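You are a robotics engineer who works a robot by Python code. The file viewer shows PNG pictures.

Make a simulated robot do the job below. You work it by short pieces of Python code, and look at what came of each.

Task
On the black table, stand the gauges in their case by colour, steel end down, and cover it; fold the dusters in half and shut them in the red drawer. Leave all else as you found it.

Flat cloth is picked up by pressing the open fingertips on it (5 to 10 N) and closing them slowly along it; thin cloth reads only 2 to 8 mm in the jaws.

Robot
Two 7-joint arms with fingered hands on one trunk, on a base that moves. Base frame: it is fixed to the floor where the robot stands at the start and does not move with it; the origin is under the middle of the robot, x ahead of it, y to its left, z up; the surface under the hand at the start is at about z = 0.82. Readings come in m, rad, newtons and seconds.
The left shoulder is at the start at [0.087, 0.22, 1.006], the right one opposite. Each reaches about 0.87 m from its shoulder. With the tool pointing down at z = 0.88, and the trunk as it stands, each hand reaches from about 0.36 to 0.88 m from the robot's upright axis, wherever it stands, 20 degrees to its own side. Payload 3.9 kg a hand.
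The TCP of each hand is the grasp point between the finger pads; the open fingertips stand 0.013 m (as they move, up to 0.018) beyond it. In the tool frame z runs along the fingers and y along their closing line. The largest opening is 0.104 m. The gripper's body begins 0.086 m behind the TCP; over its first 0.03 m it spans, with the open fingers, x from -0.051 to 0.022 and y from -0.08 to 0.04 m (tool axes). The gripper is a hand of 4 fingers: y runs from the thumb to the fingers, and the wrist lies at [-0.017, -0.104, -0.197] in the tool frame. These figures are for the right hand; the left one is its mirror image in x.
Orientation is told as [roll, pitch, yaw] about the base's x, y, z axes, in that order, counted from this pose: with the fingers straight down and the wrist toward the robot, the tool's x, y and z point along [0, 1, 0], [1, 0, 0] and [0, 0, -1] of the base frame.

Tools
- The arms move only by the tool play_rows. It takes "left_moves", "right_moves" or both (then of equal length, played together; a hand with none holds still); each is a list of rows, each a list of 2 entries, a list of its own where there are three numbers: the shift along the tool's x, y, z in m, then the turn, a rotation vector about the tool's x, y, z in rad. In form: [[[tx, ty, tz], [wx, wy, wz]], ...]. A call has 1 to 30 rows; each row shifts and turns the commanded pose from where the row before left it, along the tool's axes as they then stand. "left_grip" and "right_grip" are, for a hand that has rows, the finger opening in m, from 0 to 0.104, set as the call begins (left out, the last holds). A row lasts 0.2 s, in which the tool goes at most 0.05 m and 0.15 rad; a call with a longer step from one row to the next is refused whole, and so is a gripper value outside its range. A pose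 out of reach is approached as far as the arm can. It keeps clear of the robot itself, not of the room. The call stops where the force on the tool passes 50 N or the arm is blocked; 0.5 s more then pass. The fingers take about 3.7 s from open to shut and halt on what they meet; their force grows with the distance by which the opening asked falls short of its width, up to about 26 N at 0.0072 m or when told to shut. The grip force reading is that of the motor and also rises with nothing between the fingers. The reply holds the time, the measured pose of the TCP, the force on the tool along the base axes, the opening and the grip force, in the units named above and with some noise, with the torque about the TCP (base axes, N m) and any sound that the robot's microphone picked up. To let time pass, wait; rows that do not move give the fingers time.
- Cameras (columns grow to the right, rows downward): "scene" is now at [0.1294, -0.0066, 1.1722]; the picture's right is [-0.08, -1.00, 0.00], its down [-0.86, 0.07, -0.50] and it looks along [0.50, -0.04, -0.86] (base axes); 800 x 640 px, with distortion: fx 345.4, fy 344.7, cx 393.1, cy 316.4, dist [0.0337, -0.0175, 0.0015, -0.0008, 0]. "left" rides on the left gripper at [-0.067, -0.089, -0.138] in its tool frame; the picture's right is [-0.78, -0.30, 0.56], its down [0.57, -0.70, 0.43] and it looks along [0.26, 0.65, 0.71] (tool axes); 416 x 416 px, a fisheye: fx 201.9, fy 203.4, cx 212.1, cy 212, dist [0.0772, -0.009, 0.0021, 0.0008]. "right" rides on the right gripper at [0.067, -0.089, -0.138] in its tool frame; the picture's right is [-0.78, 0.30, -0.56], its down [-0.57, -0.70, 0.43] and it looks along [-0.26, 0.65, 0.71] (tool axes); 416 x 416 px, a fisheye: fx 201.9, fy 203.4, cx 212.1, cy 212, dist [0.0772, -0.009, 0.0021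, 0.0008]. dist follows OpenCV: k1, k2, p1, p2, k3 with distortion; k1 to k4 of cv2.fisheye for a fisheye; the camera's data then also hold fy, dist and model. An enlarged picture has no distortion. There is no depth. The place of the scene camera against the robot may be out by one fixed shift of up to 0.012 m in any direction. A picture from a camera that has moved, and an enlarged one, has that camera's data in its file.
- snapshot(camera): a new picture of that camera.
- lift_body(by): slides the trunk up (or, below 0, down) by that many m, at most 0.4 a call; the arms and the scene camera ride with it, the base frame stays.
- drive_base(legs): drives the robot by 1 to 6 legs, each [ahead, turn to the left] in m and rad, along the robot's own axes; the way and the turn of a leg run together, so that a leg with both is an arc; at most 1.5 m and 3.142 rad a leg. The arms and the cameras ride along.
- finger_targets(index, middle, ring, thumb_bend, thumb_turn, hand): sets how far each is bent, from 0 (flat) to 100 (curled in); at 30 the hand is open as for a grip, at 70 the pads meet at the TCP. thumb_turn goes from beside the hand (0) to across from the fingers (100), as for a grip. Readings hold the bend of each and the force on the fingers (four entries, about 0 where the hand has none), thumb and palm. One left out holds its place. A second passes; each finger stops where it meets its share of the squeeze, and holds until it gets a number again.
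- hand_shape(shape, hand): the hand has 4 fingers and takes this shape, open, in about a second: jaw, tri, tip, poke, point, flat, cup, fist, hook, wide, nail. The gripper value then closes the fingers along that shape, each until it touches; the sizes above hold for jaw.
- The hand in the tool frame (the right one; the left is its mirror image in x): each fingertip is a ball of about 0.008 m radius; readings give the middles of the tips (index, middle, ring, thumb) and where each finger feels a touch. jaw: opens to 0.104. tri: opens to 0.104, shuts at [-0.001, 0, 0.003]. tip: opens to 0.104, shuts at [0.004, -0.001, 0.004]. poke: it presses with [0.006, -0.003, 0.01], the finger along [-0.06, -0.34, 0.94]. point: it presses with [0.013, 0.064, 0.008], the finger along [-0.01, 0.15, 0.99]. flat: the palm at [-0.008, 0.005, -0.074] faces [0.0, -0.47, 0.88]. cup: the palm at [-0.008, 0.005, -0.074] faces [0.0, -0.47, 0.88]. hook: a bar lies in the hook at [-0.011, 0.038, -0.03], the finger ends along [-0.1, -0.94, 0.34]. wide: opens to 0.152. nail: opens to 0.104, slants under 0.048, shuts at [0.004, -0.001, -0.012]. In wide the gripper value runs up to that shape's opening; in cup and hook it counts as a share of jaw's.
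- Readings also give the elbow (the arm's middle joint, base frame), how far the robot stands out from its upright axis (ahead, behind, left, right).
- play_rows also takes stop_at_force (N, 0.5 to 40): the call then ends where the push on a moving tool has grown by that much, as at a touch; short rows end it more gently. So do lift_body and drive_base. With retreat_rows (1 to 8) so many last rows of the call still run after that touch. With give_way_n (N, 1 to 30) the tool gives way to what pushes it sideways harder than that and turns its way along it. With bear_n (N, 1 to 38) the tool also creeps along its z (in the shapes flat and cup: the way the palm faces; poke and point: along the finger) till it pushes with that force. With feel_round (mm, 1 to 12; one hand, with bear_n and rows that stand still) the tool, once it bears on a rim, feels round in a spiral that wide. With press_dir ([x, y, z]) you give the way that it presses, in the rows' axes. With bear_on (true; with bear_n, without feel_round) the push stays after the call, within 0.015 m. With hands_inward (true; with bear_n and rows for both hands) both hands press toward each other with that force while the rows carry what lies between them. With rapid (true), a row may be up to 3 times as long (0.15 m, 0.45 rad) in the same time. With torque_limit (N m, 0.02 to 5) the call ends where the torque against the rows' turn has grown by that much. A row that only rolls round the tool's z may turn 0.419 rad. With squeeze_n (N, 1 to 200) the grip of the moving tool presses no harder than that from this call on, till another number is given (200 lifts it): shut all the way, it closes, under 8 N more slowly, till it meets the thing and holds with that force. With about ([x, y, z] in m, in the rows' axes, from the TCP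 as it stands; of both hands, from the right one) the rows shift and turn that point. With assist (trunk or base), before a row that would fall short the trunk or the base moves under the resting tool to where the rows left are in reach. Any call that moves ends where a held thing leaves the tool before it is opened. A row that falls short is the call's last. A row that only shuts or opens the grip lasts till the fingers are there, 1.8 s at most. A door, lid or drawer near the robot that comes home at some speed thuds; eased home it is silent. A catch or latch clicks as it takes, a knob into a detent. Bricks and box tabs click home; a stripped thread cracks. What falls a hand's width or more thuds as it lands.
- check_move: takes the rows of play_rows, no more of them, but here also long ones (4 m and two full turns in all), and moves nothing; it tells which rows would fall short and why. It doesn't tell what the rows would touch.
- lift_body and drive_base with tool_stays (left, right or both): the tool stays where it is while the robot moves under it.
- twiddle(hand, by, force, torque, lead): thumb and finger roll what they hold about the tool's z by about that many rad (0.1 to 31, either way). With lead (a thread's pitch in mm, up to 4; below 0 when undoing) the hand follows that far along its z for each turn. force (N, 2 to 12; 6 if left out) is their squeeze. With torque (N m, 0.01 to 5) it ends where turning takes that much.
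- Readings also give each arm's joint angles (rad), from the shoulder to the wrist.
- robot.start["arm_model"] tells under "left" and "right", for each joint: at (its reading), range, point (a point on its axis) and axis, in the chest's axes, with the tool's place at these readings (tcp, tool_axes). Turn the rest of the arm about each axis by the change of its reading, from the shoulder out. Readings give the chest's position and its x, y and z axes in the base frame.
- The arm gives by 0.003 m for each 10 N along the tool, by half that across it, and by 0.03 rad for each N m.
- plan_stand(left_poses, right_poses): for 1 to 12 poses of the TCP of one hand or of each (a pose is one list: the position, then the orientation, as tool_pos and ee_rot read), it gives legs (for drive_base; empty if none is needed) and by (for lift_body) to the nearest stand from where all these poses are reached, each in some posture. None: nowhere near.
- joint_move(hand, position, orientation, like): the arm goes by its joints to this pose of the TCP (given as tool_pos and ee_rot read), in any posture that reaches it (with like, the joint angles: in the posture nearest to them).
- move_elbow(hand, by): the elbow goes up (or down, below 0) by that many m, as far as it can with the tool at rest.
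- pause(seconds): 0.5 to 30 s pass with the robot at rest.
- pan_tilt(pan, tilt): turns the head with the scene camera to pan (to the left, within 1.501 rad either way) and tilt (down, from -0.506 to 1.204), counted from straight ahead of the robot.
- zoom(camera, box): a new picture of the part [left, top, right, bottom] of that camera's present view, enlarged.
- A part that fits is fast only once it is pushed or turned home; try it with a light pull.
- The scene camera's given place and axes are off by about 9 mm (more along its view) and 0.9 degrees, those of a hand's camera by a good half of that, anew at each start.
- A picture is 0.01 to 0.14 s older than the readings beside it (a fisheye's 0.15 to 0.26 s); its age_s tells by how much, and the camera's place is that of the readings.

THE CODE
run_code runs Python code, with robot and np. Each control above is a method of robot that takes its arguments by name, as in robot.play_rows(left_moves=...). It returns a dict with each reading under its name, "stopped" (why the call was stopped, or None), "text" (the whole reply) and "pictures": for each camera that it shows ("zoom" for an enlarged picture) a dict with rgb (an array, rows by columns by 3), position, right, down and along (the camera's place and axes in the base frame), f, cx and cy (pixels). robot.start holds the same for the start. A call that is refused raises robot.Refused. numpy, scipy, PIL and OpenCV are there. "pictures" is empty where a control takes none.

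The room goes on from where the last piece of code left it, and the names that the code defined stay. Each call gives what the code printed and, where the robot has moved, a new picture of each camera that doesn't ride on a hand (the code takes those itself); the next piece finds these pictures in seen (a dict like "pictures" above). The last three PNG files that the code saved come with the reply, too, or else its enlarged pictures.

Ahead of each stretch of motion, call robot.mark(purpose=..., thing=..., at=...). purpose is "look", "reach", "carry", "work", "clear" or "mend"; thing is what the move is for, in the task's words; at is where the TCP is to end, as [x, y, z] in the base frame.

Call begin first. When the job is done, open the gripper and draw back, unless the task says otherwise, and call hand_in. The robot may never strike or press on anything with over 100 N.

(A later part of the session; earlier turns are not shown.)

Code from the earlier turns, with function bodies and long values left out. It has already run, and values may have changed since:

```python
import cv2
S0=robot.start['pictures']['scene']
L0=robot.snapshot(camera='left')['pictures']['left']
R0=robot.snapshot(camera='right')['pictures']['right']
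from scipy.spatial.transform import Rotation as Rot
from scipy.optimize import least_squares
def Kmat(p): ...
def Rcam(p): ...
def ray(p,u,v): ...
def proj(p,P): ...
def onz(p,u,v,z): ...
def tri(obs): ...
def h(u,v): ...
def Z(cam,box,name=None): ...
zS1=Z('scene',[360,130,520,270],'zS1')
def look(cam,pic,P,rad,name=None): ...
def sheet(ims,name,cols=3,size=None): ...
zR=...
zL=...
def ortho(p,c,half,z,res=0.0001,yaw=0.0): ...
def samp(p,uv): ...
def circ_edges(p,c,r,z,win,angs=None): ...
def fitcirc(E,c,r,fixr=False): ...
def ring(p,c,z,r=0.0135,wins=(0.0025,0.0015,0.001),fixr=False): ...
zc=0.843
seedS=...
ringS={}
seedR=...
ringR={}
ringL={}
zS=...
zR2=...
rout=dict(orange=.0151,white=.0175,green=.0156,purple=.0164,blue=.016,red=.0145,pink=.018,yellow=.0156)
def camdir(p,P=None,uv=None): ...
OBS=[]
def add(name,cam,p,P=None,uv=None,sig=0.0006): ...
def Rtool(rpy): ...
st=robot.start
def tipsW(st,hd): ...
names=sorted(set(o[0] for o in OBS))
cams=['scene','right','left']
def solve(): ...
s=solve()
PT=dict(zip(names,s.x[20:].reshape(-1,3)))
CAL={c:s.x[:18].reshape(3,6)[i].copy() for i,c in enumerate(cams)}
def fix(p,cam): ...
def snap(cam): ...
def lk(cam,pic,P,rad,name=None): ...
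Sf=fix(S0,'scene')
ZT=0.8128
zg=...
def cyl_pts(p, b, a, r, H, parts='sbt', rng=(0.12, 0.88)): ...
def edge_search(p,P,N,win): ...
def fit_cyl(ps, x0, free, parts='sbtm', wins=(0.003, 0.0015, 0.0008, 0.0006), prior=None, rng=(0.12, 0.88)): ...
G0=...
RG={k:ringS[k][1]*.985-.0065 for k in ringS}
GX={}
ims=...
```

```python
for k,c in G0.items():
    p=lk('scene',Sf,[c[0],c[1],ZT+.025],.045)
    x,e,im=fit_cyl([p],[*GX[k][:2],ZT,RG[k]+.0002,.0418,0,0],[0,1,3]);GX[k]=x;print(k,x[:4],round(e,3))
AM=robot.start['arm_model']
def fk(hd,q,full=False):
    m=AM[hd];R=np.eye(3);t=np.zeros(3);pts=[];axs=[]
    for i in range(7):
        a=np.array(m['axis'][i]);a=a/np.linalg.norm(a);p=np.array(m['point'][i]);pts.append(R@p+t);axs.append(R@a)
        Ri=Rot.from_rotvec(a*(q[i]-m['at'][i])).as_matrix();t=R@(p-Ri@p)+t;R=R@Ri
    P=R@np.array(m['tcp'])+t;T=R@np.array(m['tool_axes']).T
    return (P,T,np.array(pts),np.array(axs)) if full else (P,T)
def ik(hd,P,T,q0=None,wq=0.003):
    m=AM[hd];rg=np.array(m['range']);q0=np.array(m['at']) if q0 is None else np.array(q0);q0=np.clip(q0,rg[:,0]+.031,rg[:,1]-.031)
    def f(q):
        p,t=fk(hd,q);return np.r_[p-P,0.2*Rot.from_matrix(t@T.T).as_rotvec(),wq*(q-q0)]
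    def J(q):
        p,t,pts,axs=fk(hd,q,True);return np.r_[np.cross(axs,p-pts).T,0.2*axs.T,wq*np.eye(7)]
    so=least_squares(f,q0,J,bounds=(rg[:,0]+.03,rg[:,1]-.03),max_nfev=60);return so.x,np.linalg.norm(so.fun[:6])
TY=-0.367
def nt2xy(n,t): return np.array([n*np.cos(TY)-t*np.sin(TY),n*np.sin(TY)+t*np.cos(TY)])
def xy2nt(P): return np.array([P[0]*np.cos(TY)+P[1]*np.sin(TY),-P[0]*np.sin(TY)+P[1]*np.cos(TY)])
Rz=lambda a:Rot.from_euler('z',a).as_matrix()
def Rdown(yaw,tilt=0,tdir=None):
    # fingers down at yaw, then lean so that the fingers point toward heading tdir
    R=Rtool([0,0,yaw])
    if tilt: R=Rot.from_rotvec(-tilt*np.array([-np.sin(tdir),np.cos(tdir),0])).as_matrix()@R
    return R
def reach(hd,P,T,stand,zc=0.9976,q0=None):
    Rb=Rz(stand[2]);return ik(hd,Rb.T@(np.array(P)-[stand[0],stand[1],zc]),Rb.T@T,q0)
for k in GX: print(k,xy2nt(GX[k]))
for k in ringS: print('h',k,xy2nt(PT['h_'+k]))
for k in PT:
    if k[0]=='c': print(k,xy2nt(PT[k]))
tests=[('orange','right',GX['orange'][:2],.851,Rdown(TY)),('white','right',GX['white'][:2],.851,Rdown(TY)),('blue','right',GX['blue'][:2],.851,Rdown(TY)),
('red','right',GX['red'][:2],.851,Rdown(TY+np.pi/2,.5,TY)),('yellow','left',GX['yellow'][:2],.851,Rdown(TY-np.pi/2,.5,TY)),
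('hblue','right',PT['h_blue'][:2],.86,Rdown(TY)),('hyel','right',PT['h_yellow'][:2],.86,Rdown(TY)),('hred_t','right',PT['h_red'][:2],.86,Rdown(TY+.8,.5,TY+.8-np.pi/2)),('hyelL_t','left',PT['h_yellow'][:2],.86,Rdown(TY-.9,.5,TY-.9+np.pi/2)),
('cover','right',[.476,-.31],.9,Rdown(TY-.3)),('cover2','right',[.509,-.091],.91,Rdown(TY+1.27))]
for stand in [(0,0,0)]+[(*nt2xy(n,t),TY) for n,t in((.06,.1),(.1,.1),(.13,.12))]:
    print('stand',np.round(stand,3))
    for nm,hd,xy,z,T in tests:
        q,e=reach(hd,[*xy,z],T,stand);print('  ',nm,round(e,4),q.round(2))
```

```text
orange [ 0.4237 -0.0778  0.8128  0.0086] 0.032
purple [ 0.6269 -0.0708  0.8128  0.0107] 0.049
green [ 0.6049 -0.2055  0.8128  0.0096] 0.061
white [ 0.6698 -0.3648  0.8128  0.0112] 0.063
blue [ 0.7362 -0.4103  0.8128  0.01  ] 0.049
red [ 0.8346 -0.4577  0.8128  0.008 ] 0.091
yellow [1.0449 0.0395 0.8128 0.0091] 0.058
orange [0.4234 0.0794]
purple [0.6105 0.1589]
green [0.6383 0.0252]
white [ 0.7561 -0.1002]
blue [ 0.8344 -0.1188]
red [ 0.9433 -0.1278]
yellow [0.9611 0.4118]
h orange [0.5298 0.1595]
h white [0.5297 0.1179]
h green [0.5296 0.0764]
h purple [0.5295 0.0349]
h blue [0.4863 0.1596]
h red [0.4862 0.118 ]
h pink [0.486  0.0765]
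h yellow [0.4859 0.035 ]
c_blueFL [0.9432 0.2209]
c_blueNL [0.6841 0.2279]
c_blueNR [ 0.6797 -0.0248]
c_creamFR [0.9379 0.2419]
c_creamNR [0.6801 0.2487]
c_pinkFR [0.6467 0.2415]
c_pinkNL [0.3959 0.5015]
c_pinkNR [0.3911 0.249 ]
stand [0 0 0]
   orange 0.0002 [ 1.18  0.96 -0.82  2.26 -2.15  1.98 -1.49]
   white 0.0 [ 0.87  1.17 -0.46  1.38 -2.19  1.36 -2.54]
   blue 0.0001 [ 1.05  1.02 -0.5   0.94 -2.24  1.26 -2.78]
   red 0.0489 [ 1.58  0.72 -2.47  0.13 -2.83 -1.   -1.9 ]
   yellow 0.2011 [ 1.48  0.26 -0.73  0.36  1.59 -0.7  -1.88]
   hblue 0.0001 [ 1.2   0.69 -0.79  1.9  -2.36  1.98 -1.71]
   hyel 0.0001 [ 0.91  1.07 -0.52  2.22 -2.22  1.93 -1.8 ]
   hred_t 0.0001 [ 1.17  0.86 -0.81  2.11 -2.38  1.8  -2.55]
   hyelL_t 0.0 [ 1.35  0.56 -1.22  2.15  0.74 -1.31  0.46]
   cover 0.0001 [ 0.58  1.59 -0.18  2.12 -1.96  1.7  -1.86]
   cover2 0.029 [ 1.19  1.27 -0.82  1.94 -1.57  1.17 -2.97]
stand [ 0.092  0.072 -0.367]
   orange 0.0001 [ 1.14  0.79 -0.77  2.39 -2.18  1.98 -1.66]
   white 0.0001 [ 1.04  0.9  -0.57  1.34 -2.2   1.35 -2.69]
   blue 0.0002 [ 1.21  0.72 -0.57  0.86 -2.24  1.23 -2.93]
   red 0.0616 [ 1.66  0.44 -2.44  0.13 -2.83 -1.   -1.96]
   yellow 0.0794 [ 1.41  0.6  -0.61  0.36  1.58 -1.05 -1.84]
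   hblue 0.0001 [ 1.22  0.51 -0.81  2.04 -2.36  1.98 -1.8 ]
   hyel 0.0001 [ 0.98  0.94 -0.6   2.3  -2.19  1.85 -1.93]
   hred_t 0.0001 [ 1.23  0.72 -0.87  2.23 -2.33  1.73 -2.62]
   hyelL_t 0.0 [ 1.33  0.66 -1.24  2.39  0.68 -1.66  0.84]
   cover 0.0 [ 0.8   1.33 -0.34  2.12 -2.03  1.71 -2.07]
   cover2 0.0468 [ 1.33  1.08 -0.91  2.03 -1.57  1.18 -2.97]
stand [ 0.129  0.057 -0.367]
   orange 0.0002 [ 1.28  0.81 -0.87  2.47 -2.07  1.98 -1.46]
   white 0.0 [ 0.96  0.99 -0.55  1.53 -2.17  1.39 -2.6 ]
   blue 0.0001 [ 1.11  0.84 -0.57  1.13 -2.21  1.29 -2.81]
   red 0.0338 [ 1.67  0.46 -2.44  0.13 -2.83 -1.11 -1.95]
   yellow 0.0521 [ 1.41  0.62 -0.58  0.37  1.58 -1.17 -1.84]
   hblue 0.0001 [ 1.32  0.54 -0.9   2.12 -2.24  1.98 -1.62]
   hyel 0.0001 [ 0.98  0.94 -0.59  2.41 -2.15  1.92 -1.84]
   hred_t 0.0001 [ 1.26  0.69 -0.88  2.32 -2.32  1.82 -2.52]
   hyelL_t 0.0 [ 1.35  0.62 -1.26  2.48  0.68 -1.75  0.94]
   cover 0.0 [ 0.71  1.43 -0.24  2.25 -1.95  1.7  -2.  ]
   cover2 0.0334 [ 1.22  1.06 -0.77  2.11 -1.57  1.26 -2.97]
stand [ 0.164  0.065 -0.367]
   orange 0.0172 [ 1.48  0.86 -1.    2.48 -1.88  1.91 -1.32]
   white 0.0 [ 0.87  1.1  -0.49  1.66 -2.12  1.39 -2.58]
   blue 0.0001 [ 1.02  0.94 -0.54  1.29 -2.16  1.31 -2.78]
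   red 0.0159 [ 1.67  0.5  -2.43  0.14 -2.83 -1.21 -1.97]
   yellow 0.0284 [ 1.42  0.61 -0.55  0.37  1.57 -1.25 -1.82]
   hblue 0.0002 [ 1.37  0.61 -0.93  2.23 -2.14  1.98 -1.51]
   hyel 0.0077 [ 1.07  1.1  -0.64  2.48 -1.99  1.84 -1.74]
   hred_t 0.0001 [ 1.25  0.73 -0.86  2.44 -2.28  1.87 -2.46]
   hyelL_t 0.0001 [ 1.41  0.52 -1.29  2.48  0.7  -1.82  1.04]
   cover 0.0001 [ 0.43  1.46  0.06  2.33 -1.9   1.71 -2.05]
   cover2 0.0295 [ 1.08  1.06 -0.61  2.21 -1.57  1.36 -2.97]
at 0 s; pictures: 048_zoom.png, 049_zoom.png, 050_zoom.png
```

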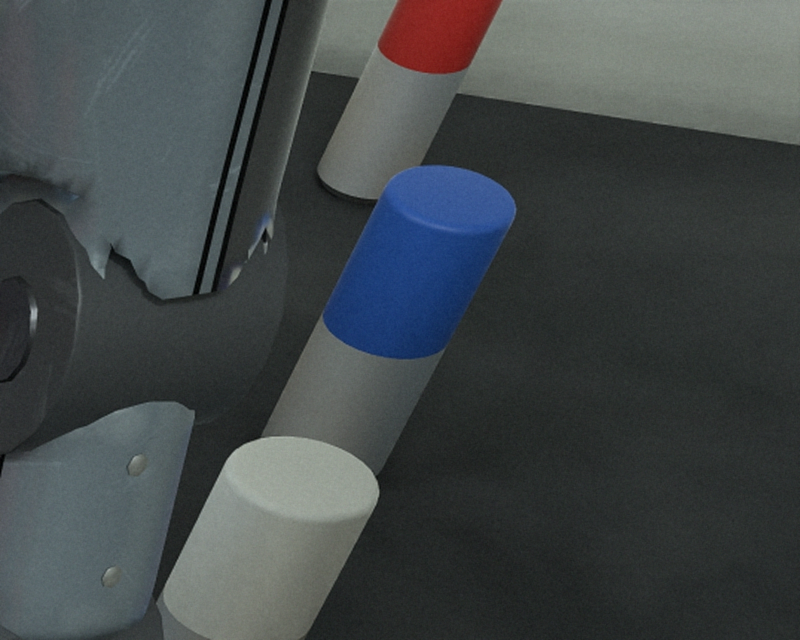

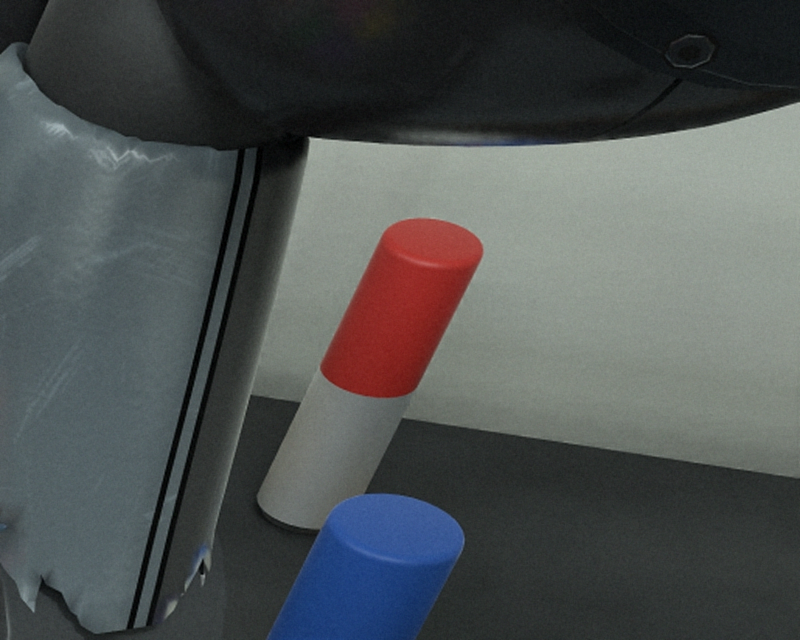

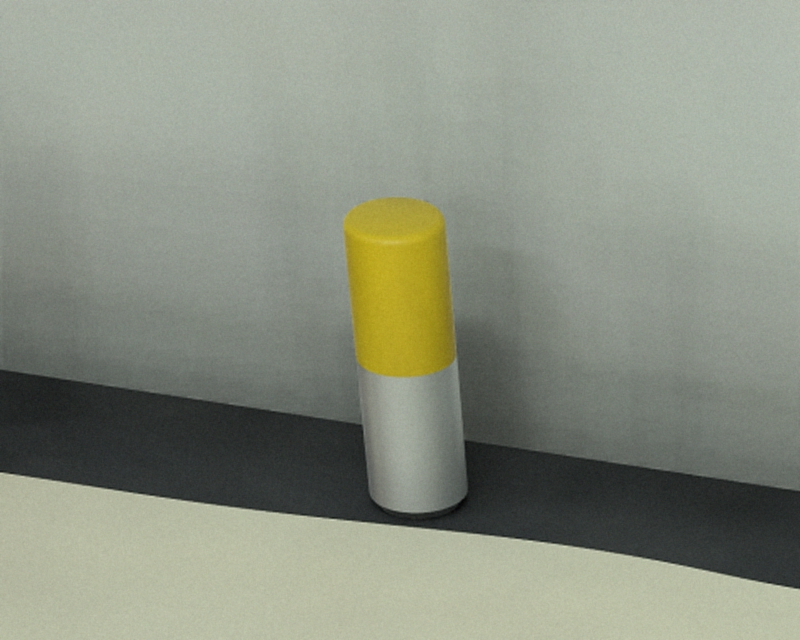

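```python
from scipy.spatial.transform import Slerp
ST=robot.start
def upd(r):
    global ST;ST=r;return r
def pose(hd): return np.array(ST[hd+'_tool_pos'],float),Rtool(ST[hd+'_ee_rot'])
def rpy(R): return Rot.from_matrix(R@np.array([[0,1,0],[1,0,0],[0,0,-1.]])).as_euler('xyz')
def dense(start,wps,blend=0.03):
    Ps=[np.array(start[0],float)]+[np.array(w[0],float) for w in wps];Rs=[start[1]]
    for w in wps: Rs.append(w[1] if w[1] is not None else Rs[-1])
    L=[max(np.linalg.norm(Ps[i+1]-Ps[i]),Rot.from_matrix(Rs[i].T@Rs[i+1]).magnitude()/3,1e-5) for i in range(len(wps))]
    S=np.r_[0,np.cumsum(L)];ss=np.linspace(0,S[-1],400)
    P=np.stack([np.interp(ss,S,[p[k] for p in Ps]) for k in range(3)],1);Q=Slerp(S,Rot.from_matrix(Rs))(ss).as_quat()
    for i in range(1,len(Q)):
        if Q[i]@Q[i-1]<0:Q[i]*=-1
    X=np.c_[P,Q];Y=X.copy()
    for i in range(1,len(S)-1):
        b=min(blend,L[i-1]*.5,L[i]*.5);g=lambda s:np.array([np.interp(s,ss,X[:,k]) for k in range(7)])
        A,B,C=g(S[i]-b),g(S[i]),g(S[i]+b);m=abs(ss-S[i])<b;u=((ss[m]-S[i]+b)/(2*b))[:,None];Y[m]=(1-u)**2*A+2*u*(1-u)*B+u*u*C
    return Y,S[-1]
def sample(Y,N,ease=True):
    u=np.arange(1,N+1)/N
    if ease and N>3:
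        v=np.minimum(1,np.minimum((np.arange(N)+.9)/2.2,(N-np.arange(N)-.2)/2.8));u=np.cumsum(v)/v.sum()
    out=[]
    for t in u:
        y=np.array([np.interp(t*399,np.arange(400),Y[:,k]) for k in range(7)]);out.append((y[:3],Rot.from_quat(y[3:]).as_matrix()))
    return out
def torows(start,poses):
    p,R=start;rows=[]
    for q,T in poses:
        rows.append([(R.T@(q-p)).round(6).tolist(),Rot.from_matrix(R.T@T).as_rotvec().round(6).tolist()]);p,R=q,T
    return rows
def plan(left=None,right=None,step=0.04,blend=0.03,N=None,ease=True):
    D={hd:dense(pose(hd),w,blend) for hd,w in(('left',left),('right',right)) if w is not None}
    n=N or max(1,int(np.ceil(max(d[1] for d in D.values())/step)))
    while True:
        PS={hd:sample(D[hd][0],n,ease) for hd in D};RW={hd:torows(pose(hd),PS[hd]) for hd in D}
        if all(np.linalg.norm(r[0])<=min(step*1.02,.0495) and np.linalg.norm(r[1])<=min(step*3.1,.148) for rw in RW.values() for r in rw): return RW,PS
        n+=1
def show(r,hands=('left','right')):
    print('t',r['clock'],'stopped:',r['stopped'])
    for hd in hands:
        print(' ',hd,np.array(r[hd+'_tool_pos']),np.array(r[hd+'_ee_rot']),'F',r[hd+'_wrist_force'],'w',r[hd+'_grip_width'],'gf',r[hd+'_gripper_force'],'ff',r[hd+'_finger forces'],'q',np.round(r[hd+'_joint angles'],2))
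    known=('clock','left_','right_','trunk travel','robot x','stands out','chest','head pan')
    ex=[l for l in r['text'].split('\n') if l.strip() and not l.startswith(known)]
    if ex: print('  >>',' | '.join(ex))
def go(left=None,right=None,step=0.04,blend=0.03,N=None,ease=True,quiet=False,**kw):
    RW,PS=plan(left,right,step,blend,N,ease);n=len(next(iter(RW.values())))
    k=-(-n//30);cut=np.linspace(0,n,k+1).round().astype(int)
    for a,b in zip(cut[:-1],cut[1:]):
        r=upd(robot.play_rows(**{hd+'_moves':RW[hd][a:b] for hd in RW},**kw))
        if r['stopped']:break
    if not quiet: show(r,list(RW))
    return r
def chk(left=None,right=None,**k):
    RW,PS=plan(left,right,**k);r=robot.check_move(**{hd+'_moves':RW[hd][:30] for hd in RW});print(len(next(iter(RW.values()))),'rows:',r['text'])
Z0=[[0,0,0],[0,0,0]]
def P3(n,t,z): return np.r_[nt2xy(n,t),z]
robot.mark(purpose='reach',thing='green gauge',at=[*GX['green'][:2],0.854])
r=upd(robot.hand_shape(shape='tri',hand='right'));show(r);print(r['right_fingertips'],r['right_bend'])
chk(left=[(pose('left')[0]+[0,0.01,.05],None),(P3(.60,.42,.95),Rdown(TY-1.0))],right=[([*GX['green'][:2],.885],Rdown(TY))])
```

```text
t 0.9 stopped: None
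  left [0.5834 0.1289 0.846 ] [0.01  0.004 0.002] F [0.1, 0.0, 0.0] w 0.1037 gf 0.0 ff [0.1, 0.1, 0.1, 0.0, 0.0, 0.1] q [ 0.97  1.04 -0.85  2.13  0.85 -1.51  1.17]
  right [ 0.5518 -0.2344  0.9107] [0.    0.    0.009] F [0.0, -0.1, 0.0] w 0.104 gf 0.1 ff [0.0, 0.0, 0.0, 0.1, 0.1, 0.0] q [ 0.79  1.31 -0.33  1.89 -1.94  1.49 -2.52]
[[0.0127, 0.059, 0.0037], [-0.0111, 0.0603, 0.0037], [-0.0299, -0.0073, -0.0506], [-0.0009, -0.0595, 0.0011]] [30.0, 30.0, 93.0, 30.0, 98.0]
15 rows: every row is in reach
left fingertips at the last pose, as now bent (base frame): [[0.71, 0.117, 0.947], [0.733, 0.12, 0.946], [0.757, 0.125, 0.95], [0.698, 0.236, 0.949]]
right fingertips at the last pose, as now bent (base frame): [[0.664, -0.216, 0.883], [0.657, -0.238, 0.882], [0.587, -0.231, 0.936], [0.549, -0.184, 0.884]]
at 1 s; pictures: scene
```

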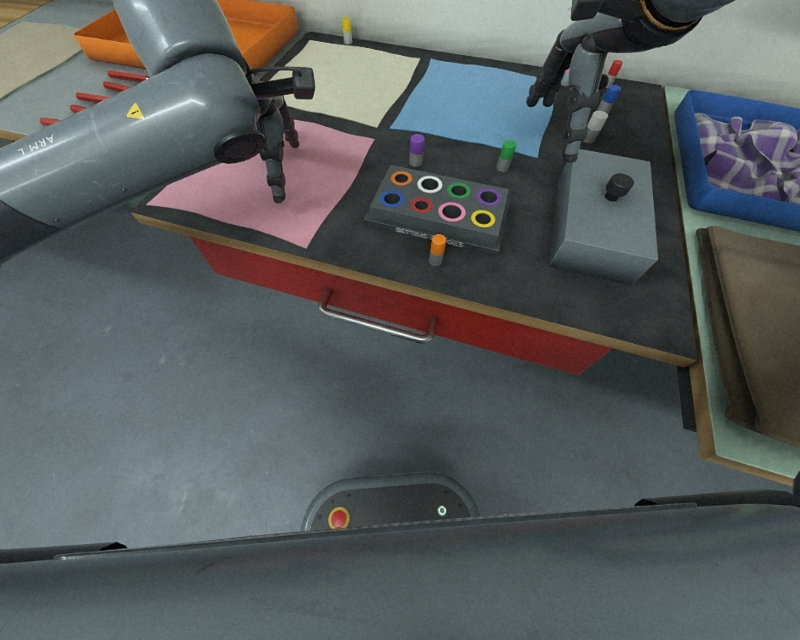

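```python
r=go(left=[(pose('left')[0]+[0,0.01,.05],None),(P3(.60,.42,.95),Rdown(TY-1.0))],right=[([*GX['green'][:2],.882],Rdown(TY))],right_grip=0.04)
print(r['right_fingertips'],r['right_bend'],r['chest position'])
def views(P,rad=.04,cams=('scene','right','left')):
    out={}
    for c in cams:
        b=snap(c);out[c+'0']=b
        try: out[c]=lk(c,b,P,rad)
        except Exception as e: print(c,'no view',e)
    return out
def draw(p,Ps,rad=None,col=(0,255,255),im=None):
    im=p['rgb'].copy() if im is None else im
    for P in np.atleast_2d(Ps):
        q=proj(p,P)[0];c=(int(round(q[0])),int(round(q[1])));cv2.circle(im,c,2,col,-1)
        if rad:
            d=(P-p['position']);d/=np.linalg.norm(d);a=np.cross(d,[0,.01,1]);a/=np.linalg.norm(a);b=np.cross(d,a)
            uv=proj(p,[P+rad*(a*np.cos(t)+b*np.sin(t)) for t in np.arange(24)*np.pi/12]);cv2.polylines(im,[np.round(uv).astype(np.int32)],True,col,1,cv2.LINE_AA)
    return im
V1=views([*GX['green'][:2],.85],.05);ST1=ST
sheet([draw(V1[c],tipsW(ST,'right'),.008) for c in('scene','right','left')]+[V1['left0']['rgb']],'a',2,800)
```

```text
t 4.4 stopped: None
  left [0.7105 0.1764 0.9497] [ 0.     0.002 -1.372] F [0.1, -0.2, -0.3] w 0.1037 gf 0.0 ff [0.0, 0.0, 0.0, 0.0, 0.0, 0.1] q [ 1.5   0.66 -0.64  0.73  1.66 -1.66 -0.94]
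  right [ 0.6047 -0.2055  0.8815] [ 0.004  0.002 -0.367] F [0.2, -0.2, -0.1] w 0.0403 gf 0.1 ff [0.0, 0.0, 0.1, 0.1, 0.0, 0.0] q [ 1.01  1.07 -0.56  1.74 -2.25  1.67 -2.14]
  >> left joints allow a turn about the tool's z of: [0.0, -2.967] | right joints allow a turn about the tool's z of: [2.269, -0.698]
[[0.0083, 0.0275, 0.0034], [-0.0105, 0.028, 0.0036], [-0.0294, -0.0076, -0.0542], [0.0, -0.0291, 0.0024]] [55.0, 55.0, 95.0, 54.0, 100.0] [0.0002, -0.0005, 0.9976]
at 4 s; pictures: scene, a.png
```

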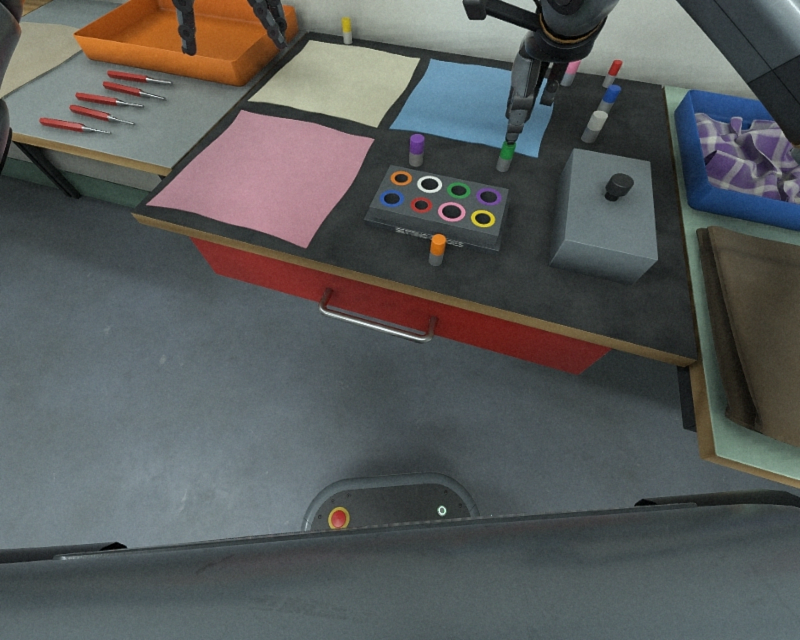

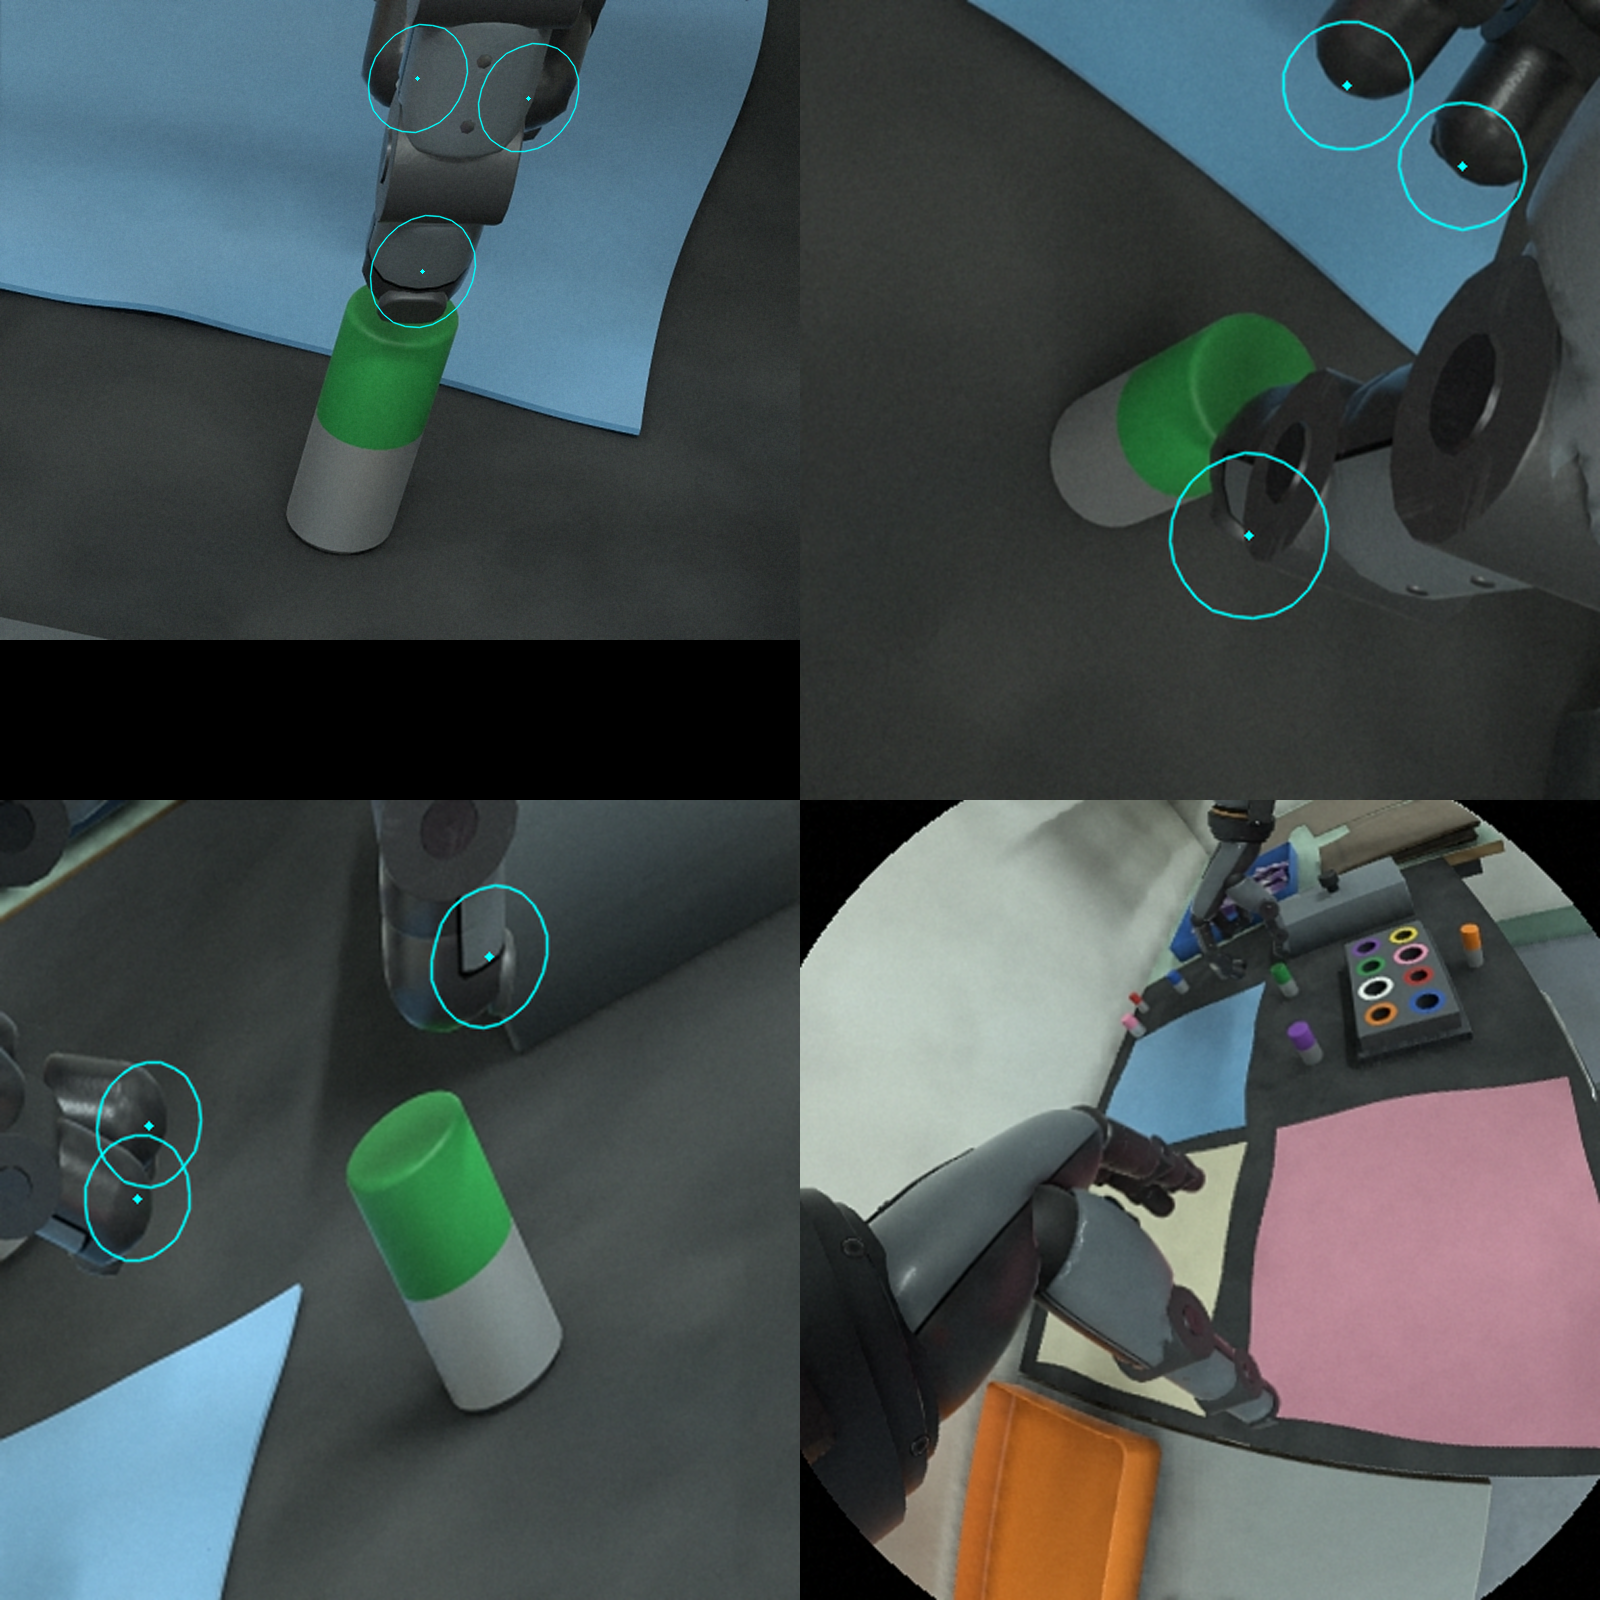

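```python
def raw(p): return p.get('raw',p)
VW={'S0':dict(cam='scene',pic=S0),'R0':dict(cam='right',pic=R0,st=robot.start),'L0':dict(cam='left',pic=L0,st=robot.start)}
OB=[(n,{'scene':'S0','right':'R0','left':'L0'}[cam],d,sig) for n,cam,o,R,d,sig in OBS]
RO={k:ringS[k][1]*.985 for k in ringS}
def ring_find(p,k,c0,search=.008):
    # coarse search then fit of the ring's outer edge on the case plane
    r=RO[k];best=None;t=np.arange(24)*np.pi/12;U=np.c_[np.cos(t),np.sin(t),0*t]
    g=np.arange(-search,search+1e-9,.001);C=np.array([[c0[0]+a,c0[1]+b,c0[2]] for a in g for b in g])
    def S(rr): return samp(p,proj(p,(C[:,None]+rr*U).reshape(-1,3))).reshape(len(C),-1,3)
    a,b=S(r-.0015),S(r+.0015);sc=np.nanmean(np.minimum(np.nan_to_num(a.max(2)-b.max(2)),60),1)
    c=C[np.argmax(sc)];return ring(p,c,c0[2],r,wins=(.0012,.0008))
def add_rings(vn,base,keys,thr=.00012):
    cam=VW[vn]['cam']
    for k in keys:
        try:
            p=lk(cam,base,PT['h_'+k],.03);c,r,e,n=ring_find(p,k,PT['h_'+k])
        except Exception as ex: print(k,'fail',ex);continue
        ok=e<thr and n>=35 and abs(r/RO[k]-1)<.06;print(vn,k,(c-PT['h_'+k])*1000,round(r/RO[k],3),round(e*1000,3),n,ok)
        if ok: OB.append(('h_'+k,vn,camdir(p,P=c),.0005))
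GH=.0418;RGA=dict(orange=.0085,purple=.0105,green=.0095,white=.011,blue=.010,red=.008,yellow=.009,pink=.0115)
def gauge_find(p,k,c0,z=None,search=.008,parts='sbtm'):
    z=ZT if z is None else z;g=np.arange(-search,search+1e-9,.001);best=(-1,None)
    P,N=cyl_pts(p,np.array([c0[0],c0[1],z]),np.array([0,0,1.]),RGA[k],GH,parts)
    D=np.array([[a,b,0] for a in g for b in g])
    def S(d): return samp(p,proj(p,(D[:,None]+P+d*N).reshape(-1,3))).reshape(len(D),-1,3)
    sc=np.minimum(np.nan_to_num(np.linalg.norm(S(.0009)-S(-.0009),axis=2)),30).mean(1);d=D[np.argmax(sc)]
    return fit_cyl([p],[c0[0]+d[0],c0[1]+d[1],z,RGA[k],GH,0,0],[0,1],parts,wins=(.0012,.0008,.0006))
def add_gauges(vn,base,keys,thr=.16):
    cam=VW[vn]['cam'];ims=[]
    for k in keys:
        try:
            p=lk(cam,base,[*GX[k][:2],ZT+.02],.04);x,e,im=gauge_find(p,k,GX[k])
        except Exception as ex: print(k,'fail',ex);continue
        print(vn,k,(x[:2]-GX[k][:2])*1000,round(e,3));ims+=im
        if e<thr: OB.append(('g_'+k,vn,camdir(p,P=[x[0],x[1],ZT+GH/2]),.0008))
    return ims
VW['R1']=dict(cam='right',pic=raw(V1['right0']),st=ST1);VW['L1']=dict(cam='left',pic=raw(V1['left0']),st=ST1)
GX['pink']=np.r_[onz(V1['scene0'],567,82,ZT),.0115,GH,0,0];print(GX['pink'],xy2nt(GX['pink']))
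add_rings('R1',V1['right0'],ringS);add_rings('L1',V1['left0'],ringS)
ims=add_gauges('S0',V1['scene0'],GX)+add_gauges('R1',V1['right0'],['green','purple'])+add_gauges('L1',V1['left0'],['green','purple','orange','blue','red','pink'])
sheet(ims,'a',5,320)
```

```text
[ 0.8536 -0.3871  0.8128  0.0115  0.0418  0.      0.    ] [ 0.9357 -0.0551]
R1 orange [-2.9003 -3.8702  0.    ] 1.004 0.028 45 True
R1 white [-2.8209 -3.8575  0.    ] 1.008 0.052 60 True
R1 green [-2.863  -4.0888  0.    ] 1.008 0.023 60 True
R1 purple [-2.8662 -4.2323  0.    ] 1.009 0.028 60 True
R1 blue [-3.1172 -3.7391  0.    ] 1.013 0.029 25 False
R1 red [-2.976  -3.9487  0.    ] 1.004 0.042 60 True
R1 pink [-2.8647 -4.0279  0.    ] 1.005 0.038 60 True
R1 yellow [-2.931  -4.1843  0.    ] 1.004 0.029 51 True
L1 orange [ 3.749  -4.2113  0.    ] 0.989 0.331 60 False
L1 white [3.9478 0.9975 0.    ] 0.988 0.412 60 False
L1 green [7.0467 5.9732 0.    ] 0.987 0.369 60 False
L1 purple [3.9979 0.3828 0.    ] 1.013 0.347 60 False
L1 blue [-8.0477 -7.9646  0.    ] 0.915 0.295 60 False
L1 red [6.9156 4.4173 0.    ] 0.965 0.351 60 False
L1 pink [8.0221 4.5187 0.    ] 1.005 0.273 60 False
L1 yellow [8.0621 0.1765 0.    ] 0.973 0.331 60 False
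S0 orange [ 0.0764 -0.0004] 0.127
S0 purple [0.1666 0.0317] 0.122
S0 green [-0.1787 -0.0695] 0.187
S0 white [0.1687 0.1372] 0.073
S0 blue [-0.2657  0.1886] 0.065
S0 red [-0.0512 -0.1456] 0.087
S0 yellow [0.1159 0.1129] 0.072
S0 pink [-3.9327  4.9554] 0.069
R1 green [-3.0829 -4.2621] 0.11
R1 purple [-3.6285 -3.2619] 0.149
L1 green [-8.907  -9.4908] 0.137
L1 purple [-9.3315 -9.1138] 0.098
L1 orange [-4.8731 -2.3395] 0.073
L1 blue [-0.2513  0.1857] 0.107
L1 red [ -7.3832 -11.0749] 0.08
L1 pink [-9.4787 -4.1781] 0.251
at 4 s; pictures: a.png
```

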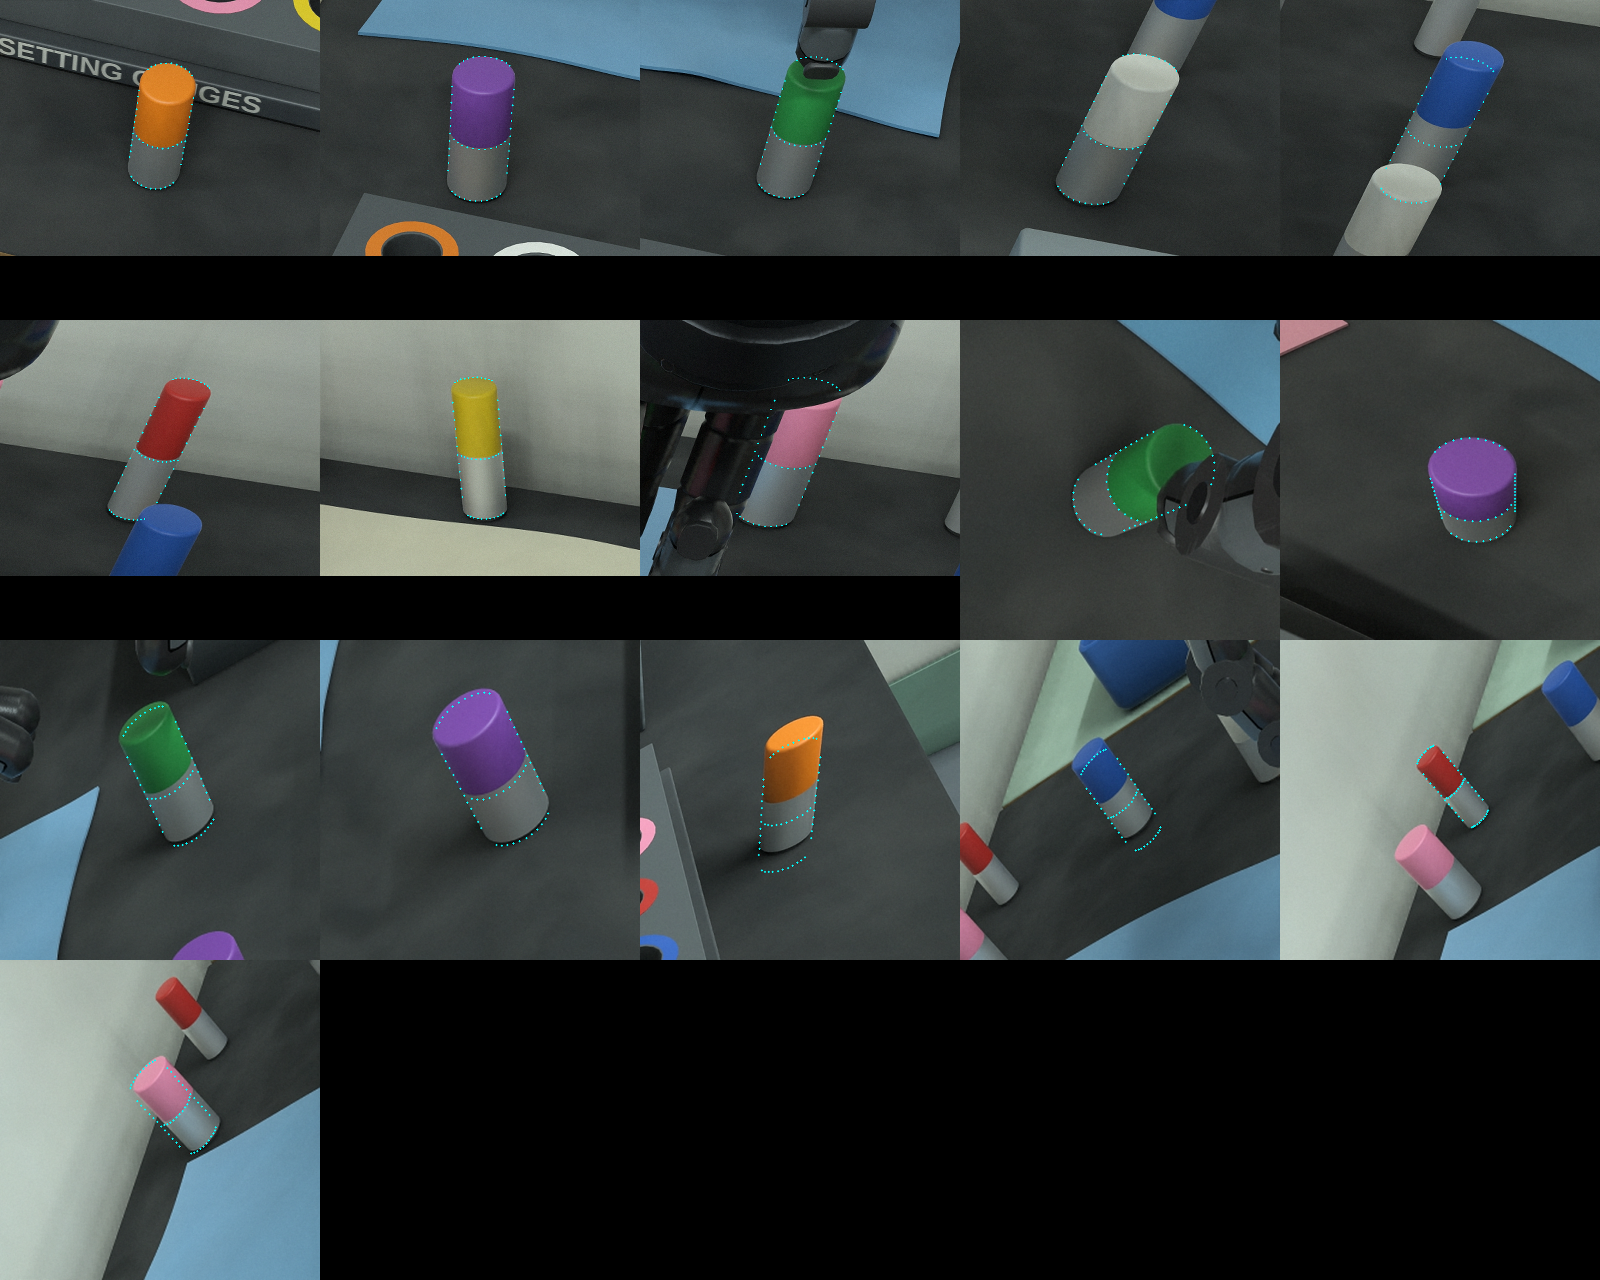

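```python
OB=[o for o in OB if not (o[1]=='L1' or (o[0]=='g_blue'))]
GX['pink'][:2]+=[-.0039,.005]
p=lk('scene',V1['scene0'],[*GX['blue'][:2],ZT+.025],.045);x,e,im0=gauge_find(p,'blue',GX['blue'],search=.02,parts='stm');GX['blue']=x;print(x,e)
OB.append(('g_blue','S0',camdir(p,P=[x[0],x[1],ZT+GH/2]),.0008))
OB.append(('g_green','S0',camdir(Sf,P=[*GX['green'][:2],ZT+GH/2]),.0008))
def add_rings(vn,base,keys,thr=.00012,off=(0,0,0),search=.008):
    cam=VW[vn]['cam']
    for k in keys:
        try:
            c0=PT['h_'+k]+off;p=lk(cam,base,c0,.03);c,r,e,n=ring_find(p,k,c0,search)
        except Exception as ex: print(k,'fail',ex);continue
        ok=e<thr and n>=35 and abs(r/RO[k]-1)<.07;print(vn,k,(c-PT['h_'+k])*1000,round(r/RO[k],3),round(e*1000,3),n,ok)
        if ok: OB.append(('h_'+k,vn,camdir(p,P=c),.0005))
def add_gauges(vn,base,keys,thr=.2,off=(0,0),search=.008):
    cam=VW[vn]['cam'];ims=[]
    for k in keys:
        try:
            c0=GX[k][:2]+off;p=lk(cam,base,[*c0,ZT+.02],.04);x,e,im=gauge_find(p,k,c0,search=search)
        except Exception as ex: print(k,'fail',ex);continue
        print(vn,k,(x[:2]-GX[k][:2])*1000,round(e,3));ims+=im
        if e<thr: OB.append(('g_'+k,vn,camdir(p,P=[x[0],x[1],ZT+GH/2]),.001))
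    return ims
add_rings('L1',V1['left0'],ringS,off=(-.012,-.012,0),search=.012)
ims=add_gauges('L1',V1['left0'],['green','purple','orange','blue','red','pink'],off=(-.012,-.013),search=.014)
sheet(im0+ims,'a',4,400)
pT=[lk('right',V1['right0'],tipsW(ST,'right')[0]*.5+tipsW(ST,'right')[1]*.5,.028),lk('right',V1['right0'],tipsW(ST,'right')[3],.02),lk('left',V1['left0'],tipsW(ST,'right')[:2].mean(0),.03),lk('left',V1['left0'],tipsW(ST,'right')[3],.03)]
sheet(pT,'b',2,832)
```

```text
[ 0.7468 -0.4177  0.8128  0.01    0.0418  0.      0.    ] 0.24639505134485898
L1 orange [ -8.8741 -10.8278   0.    ] 1.013 0.045 60 True
L1 white [ -8.9639 -11.4377   0.    ] 1.017 0.052 60 True
L1 green [ -9.0899 -12.1803   0.    ] 1.017 0.057 60 True
L1 purple [ -9.2082 -12.8499   0.    ] 1.017 0.073 60 True
L1 blue [ -9.5176 -11.2567   0.    ] 1.015 0.037 60 True
L1 red [ -9.5438 -11.602    0.    ] 1.017 0.047 60 True
L1 pink [ -9.7377 -12.5897   0.    ] 1.016 0.07 60 True
L1 yellow [ -9.8316 -13.092    0.    ] 1.019 0.074 60 True
L1 green [ -9.3803 -13.5148] 0.102
L1 purple [ -9.4073 -11.4585] 0.125
L1 orange [-12.6591 -14.1181] 0.144
L1 blue [ -7.6244 -12.8759] 0.19
L1 red [ -7.4032 -11.1798] 0.089
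L1 pink [ -8.1437 -10.3978] 0.132
at 4 s; pictures: a.png, b.png
```

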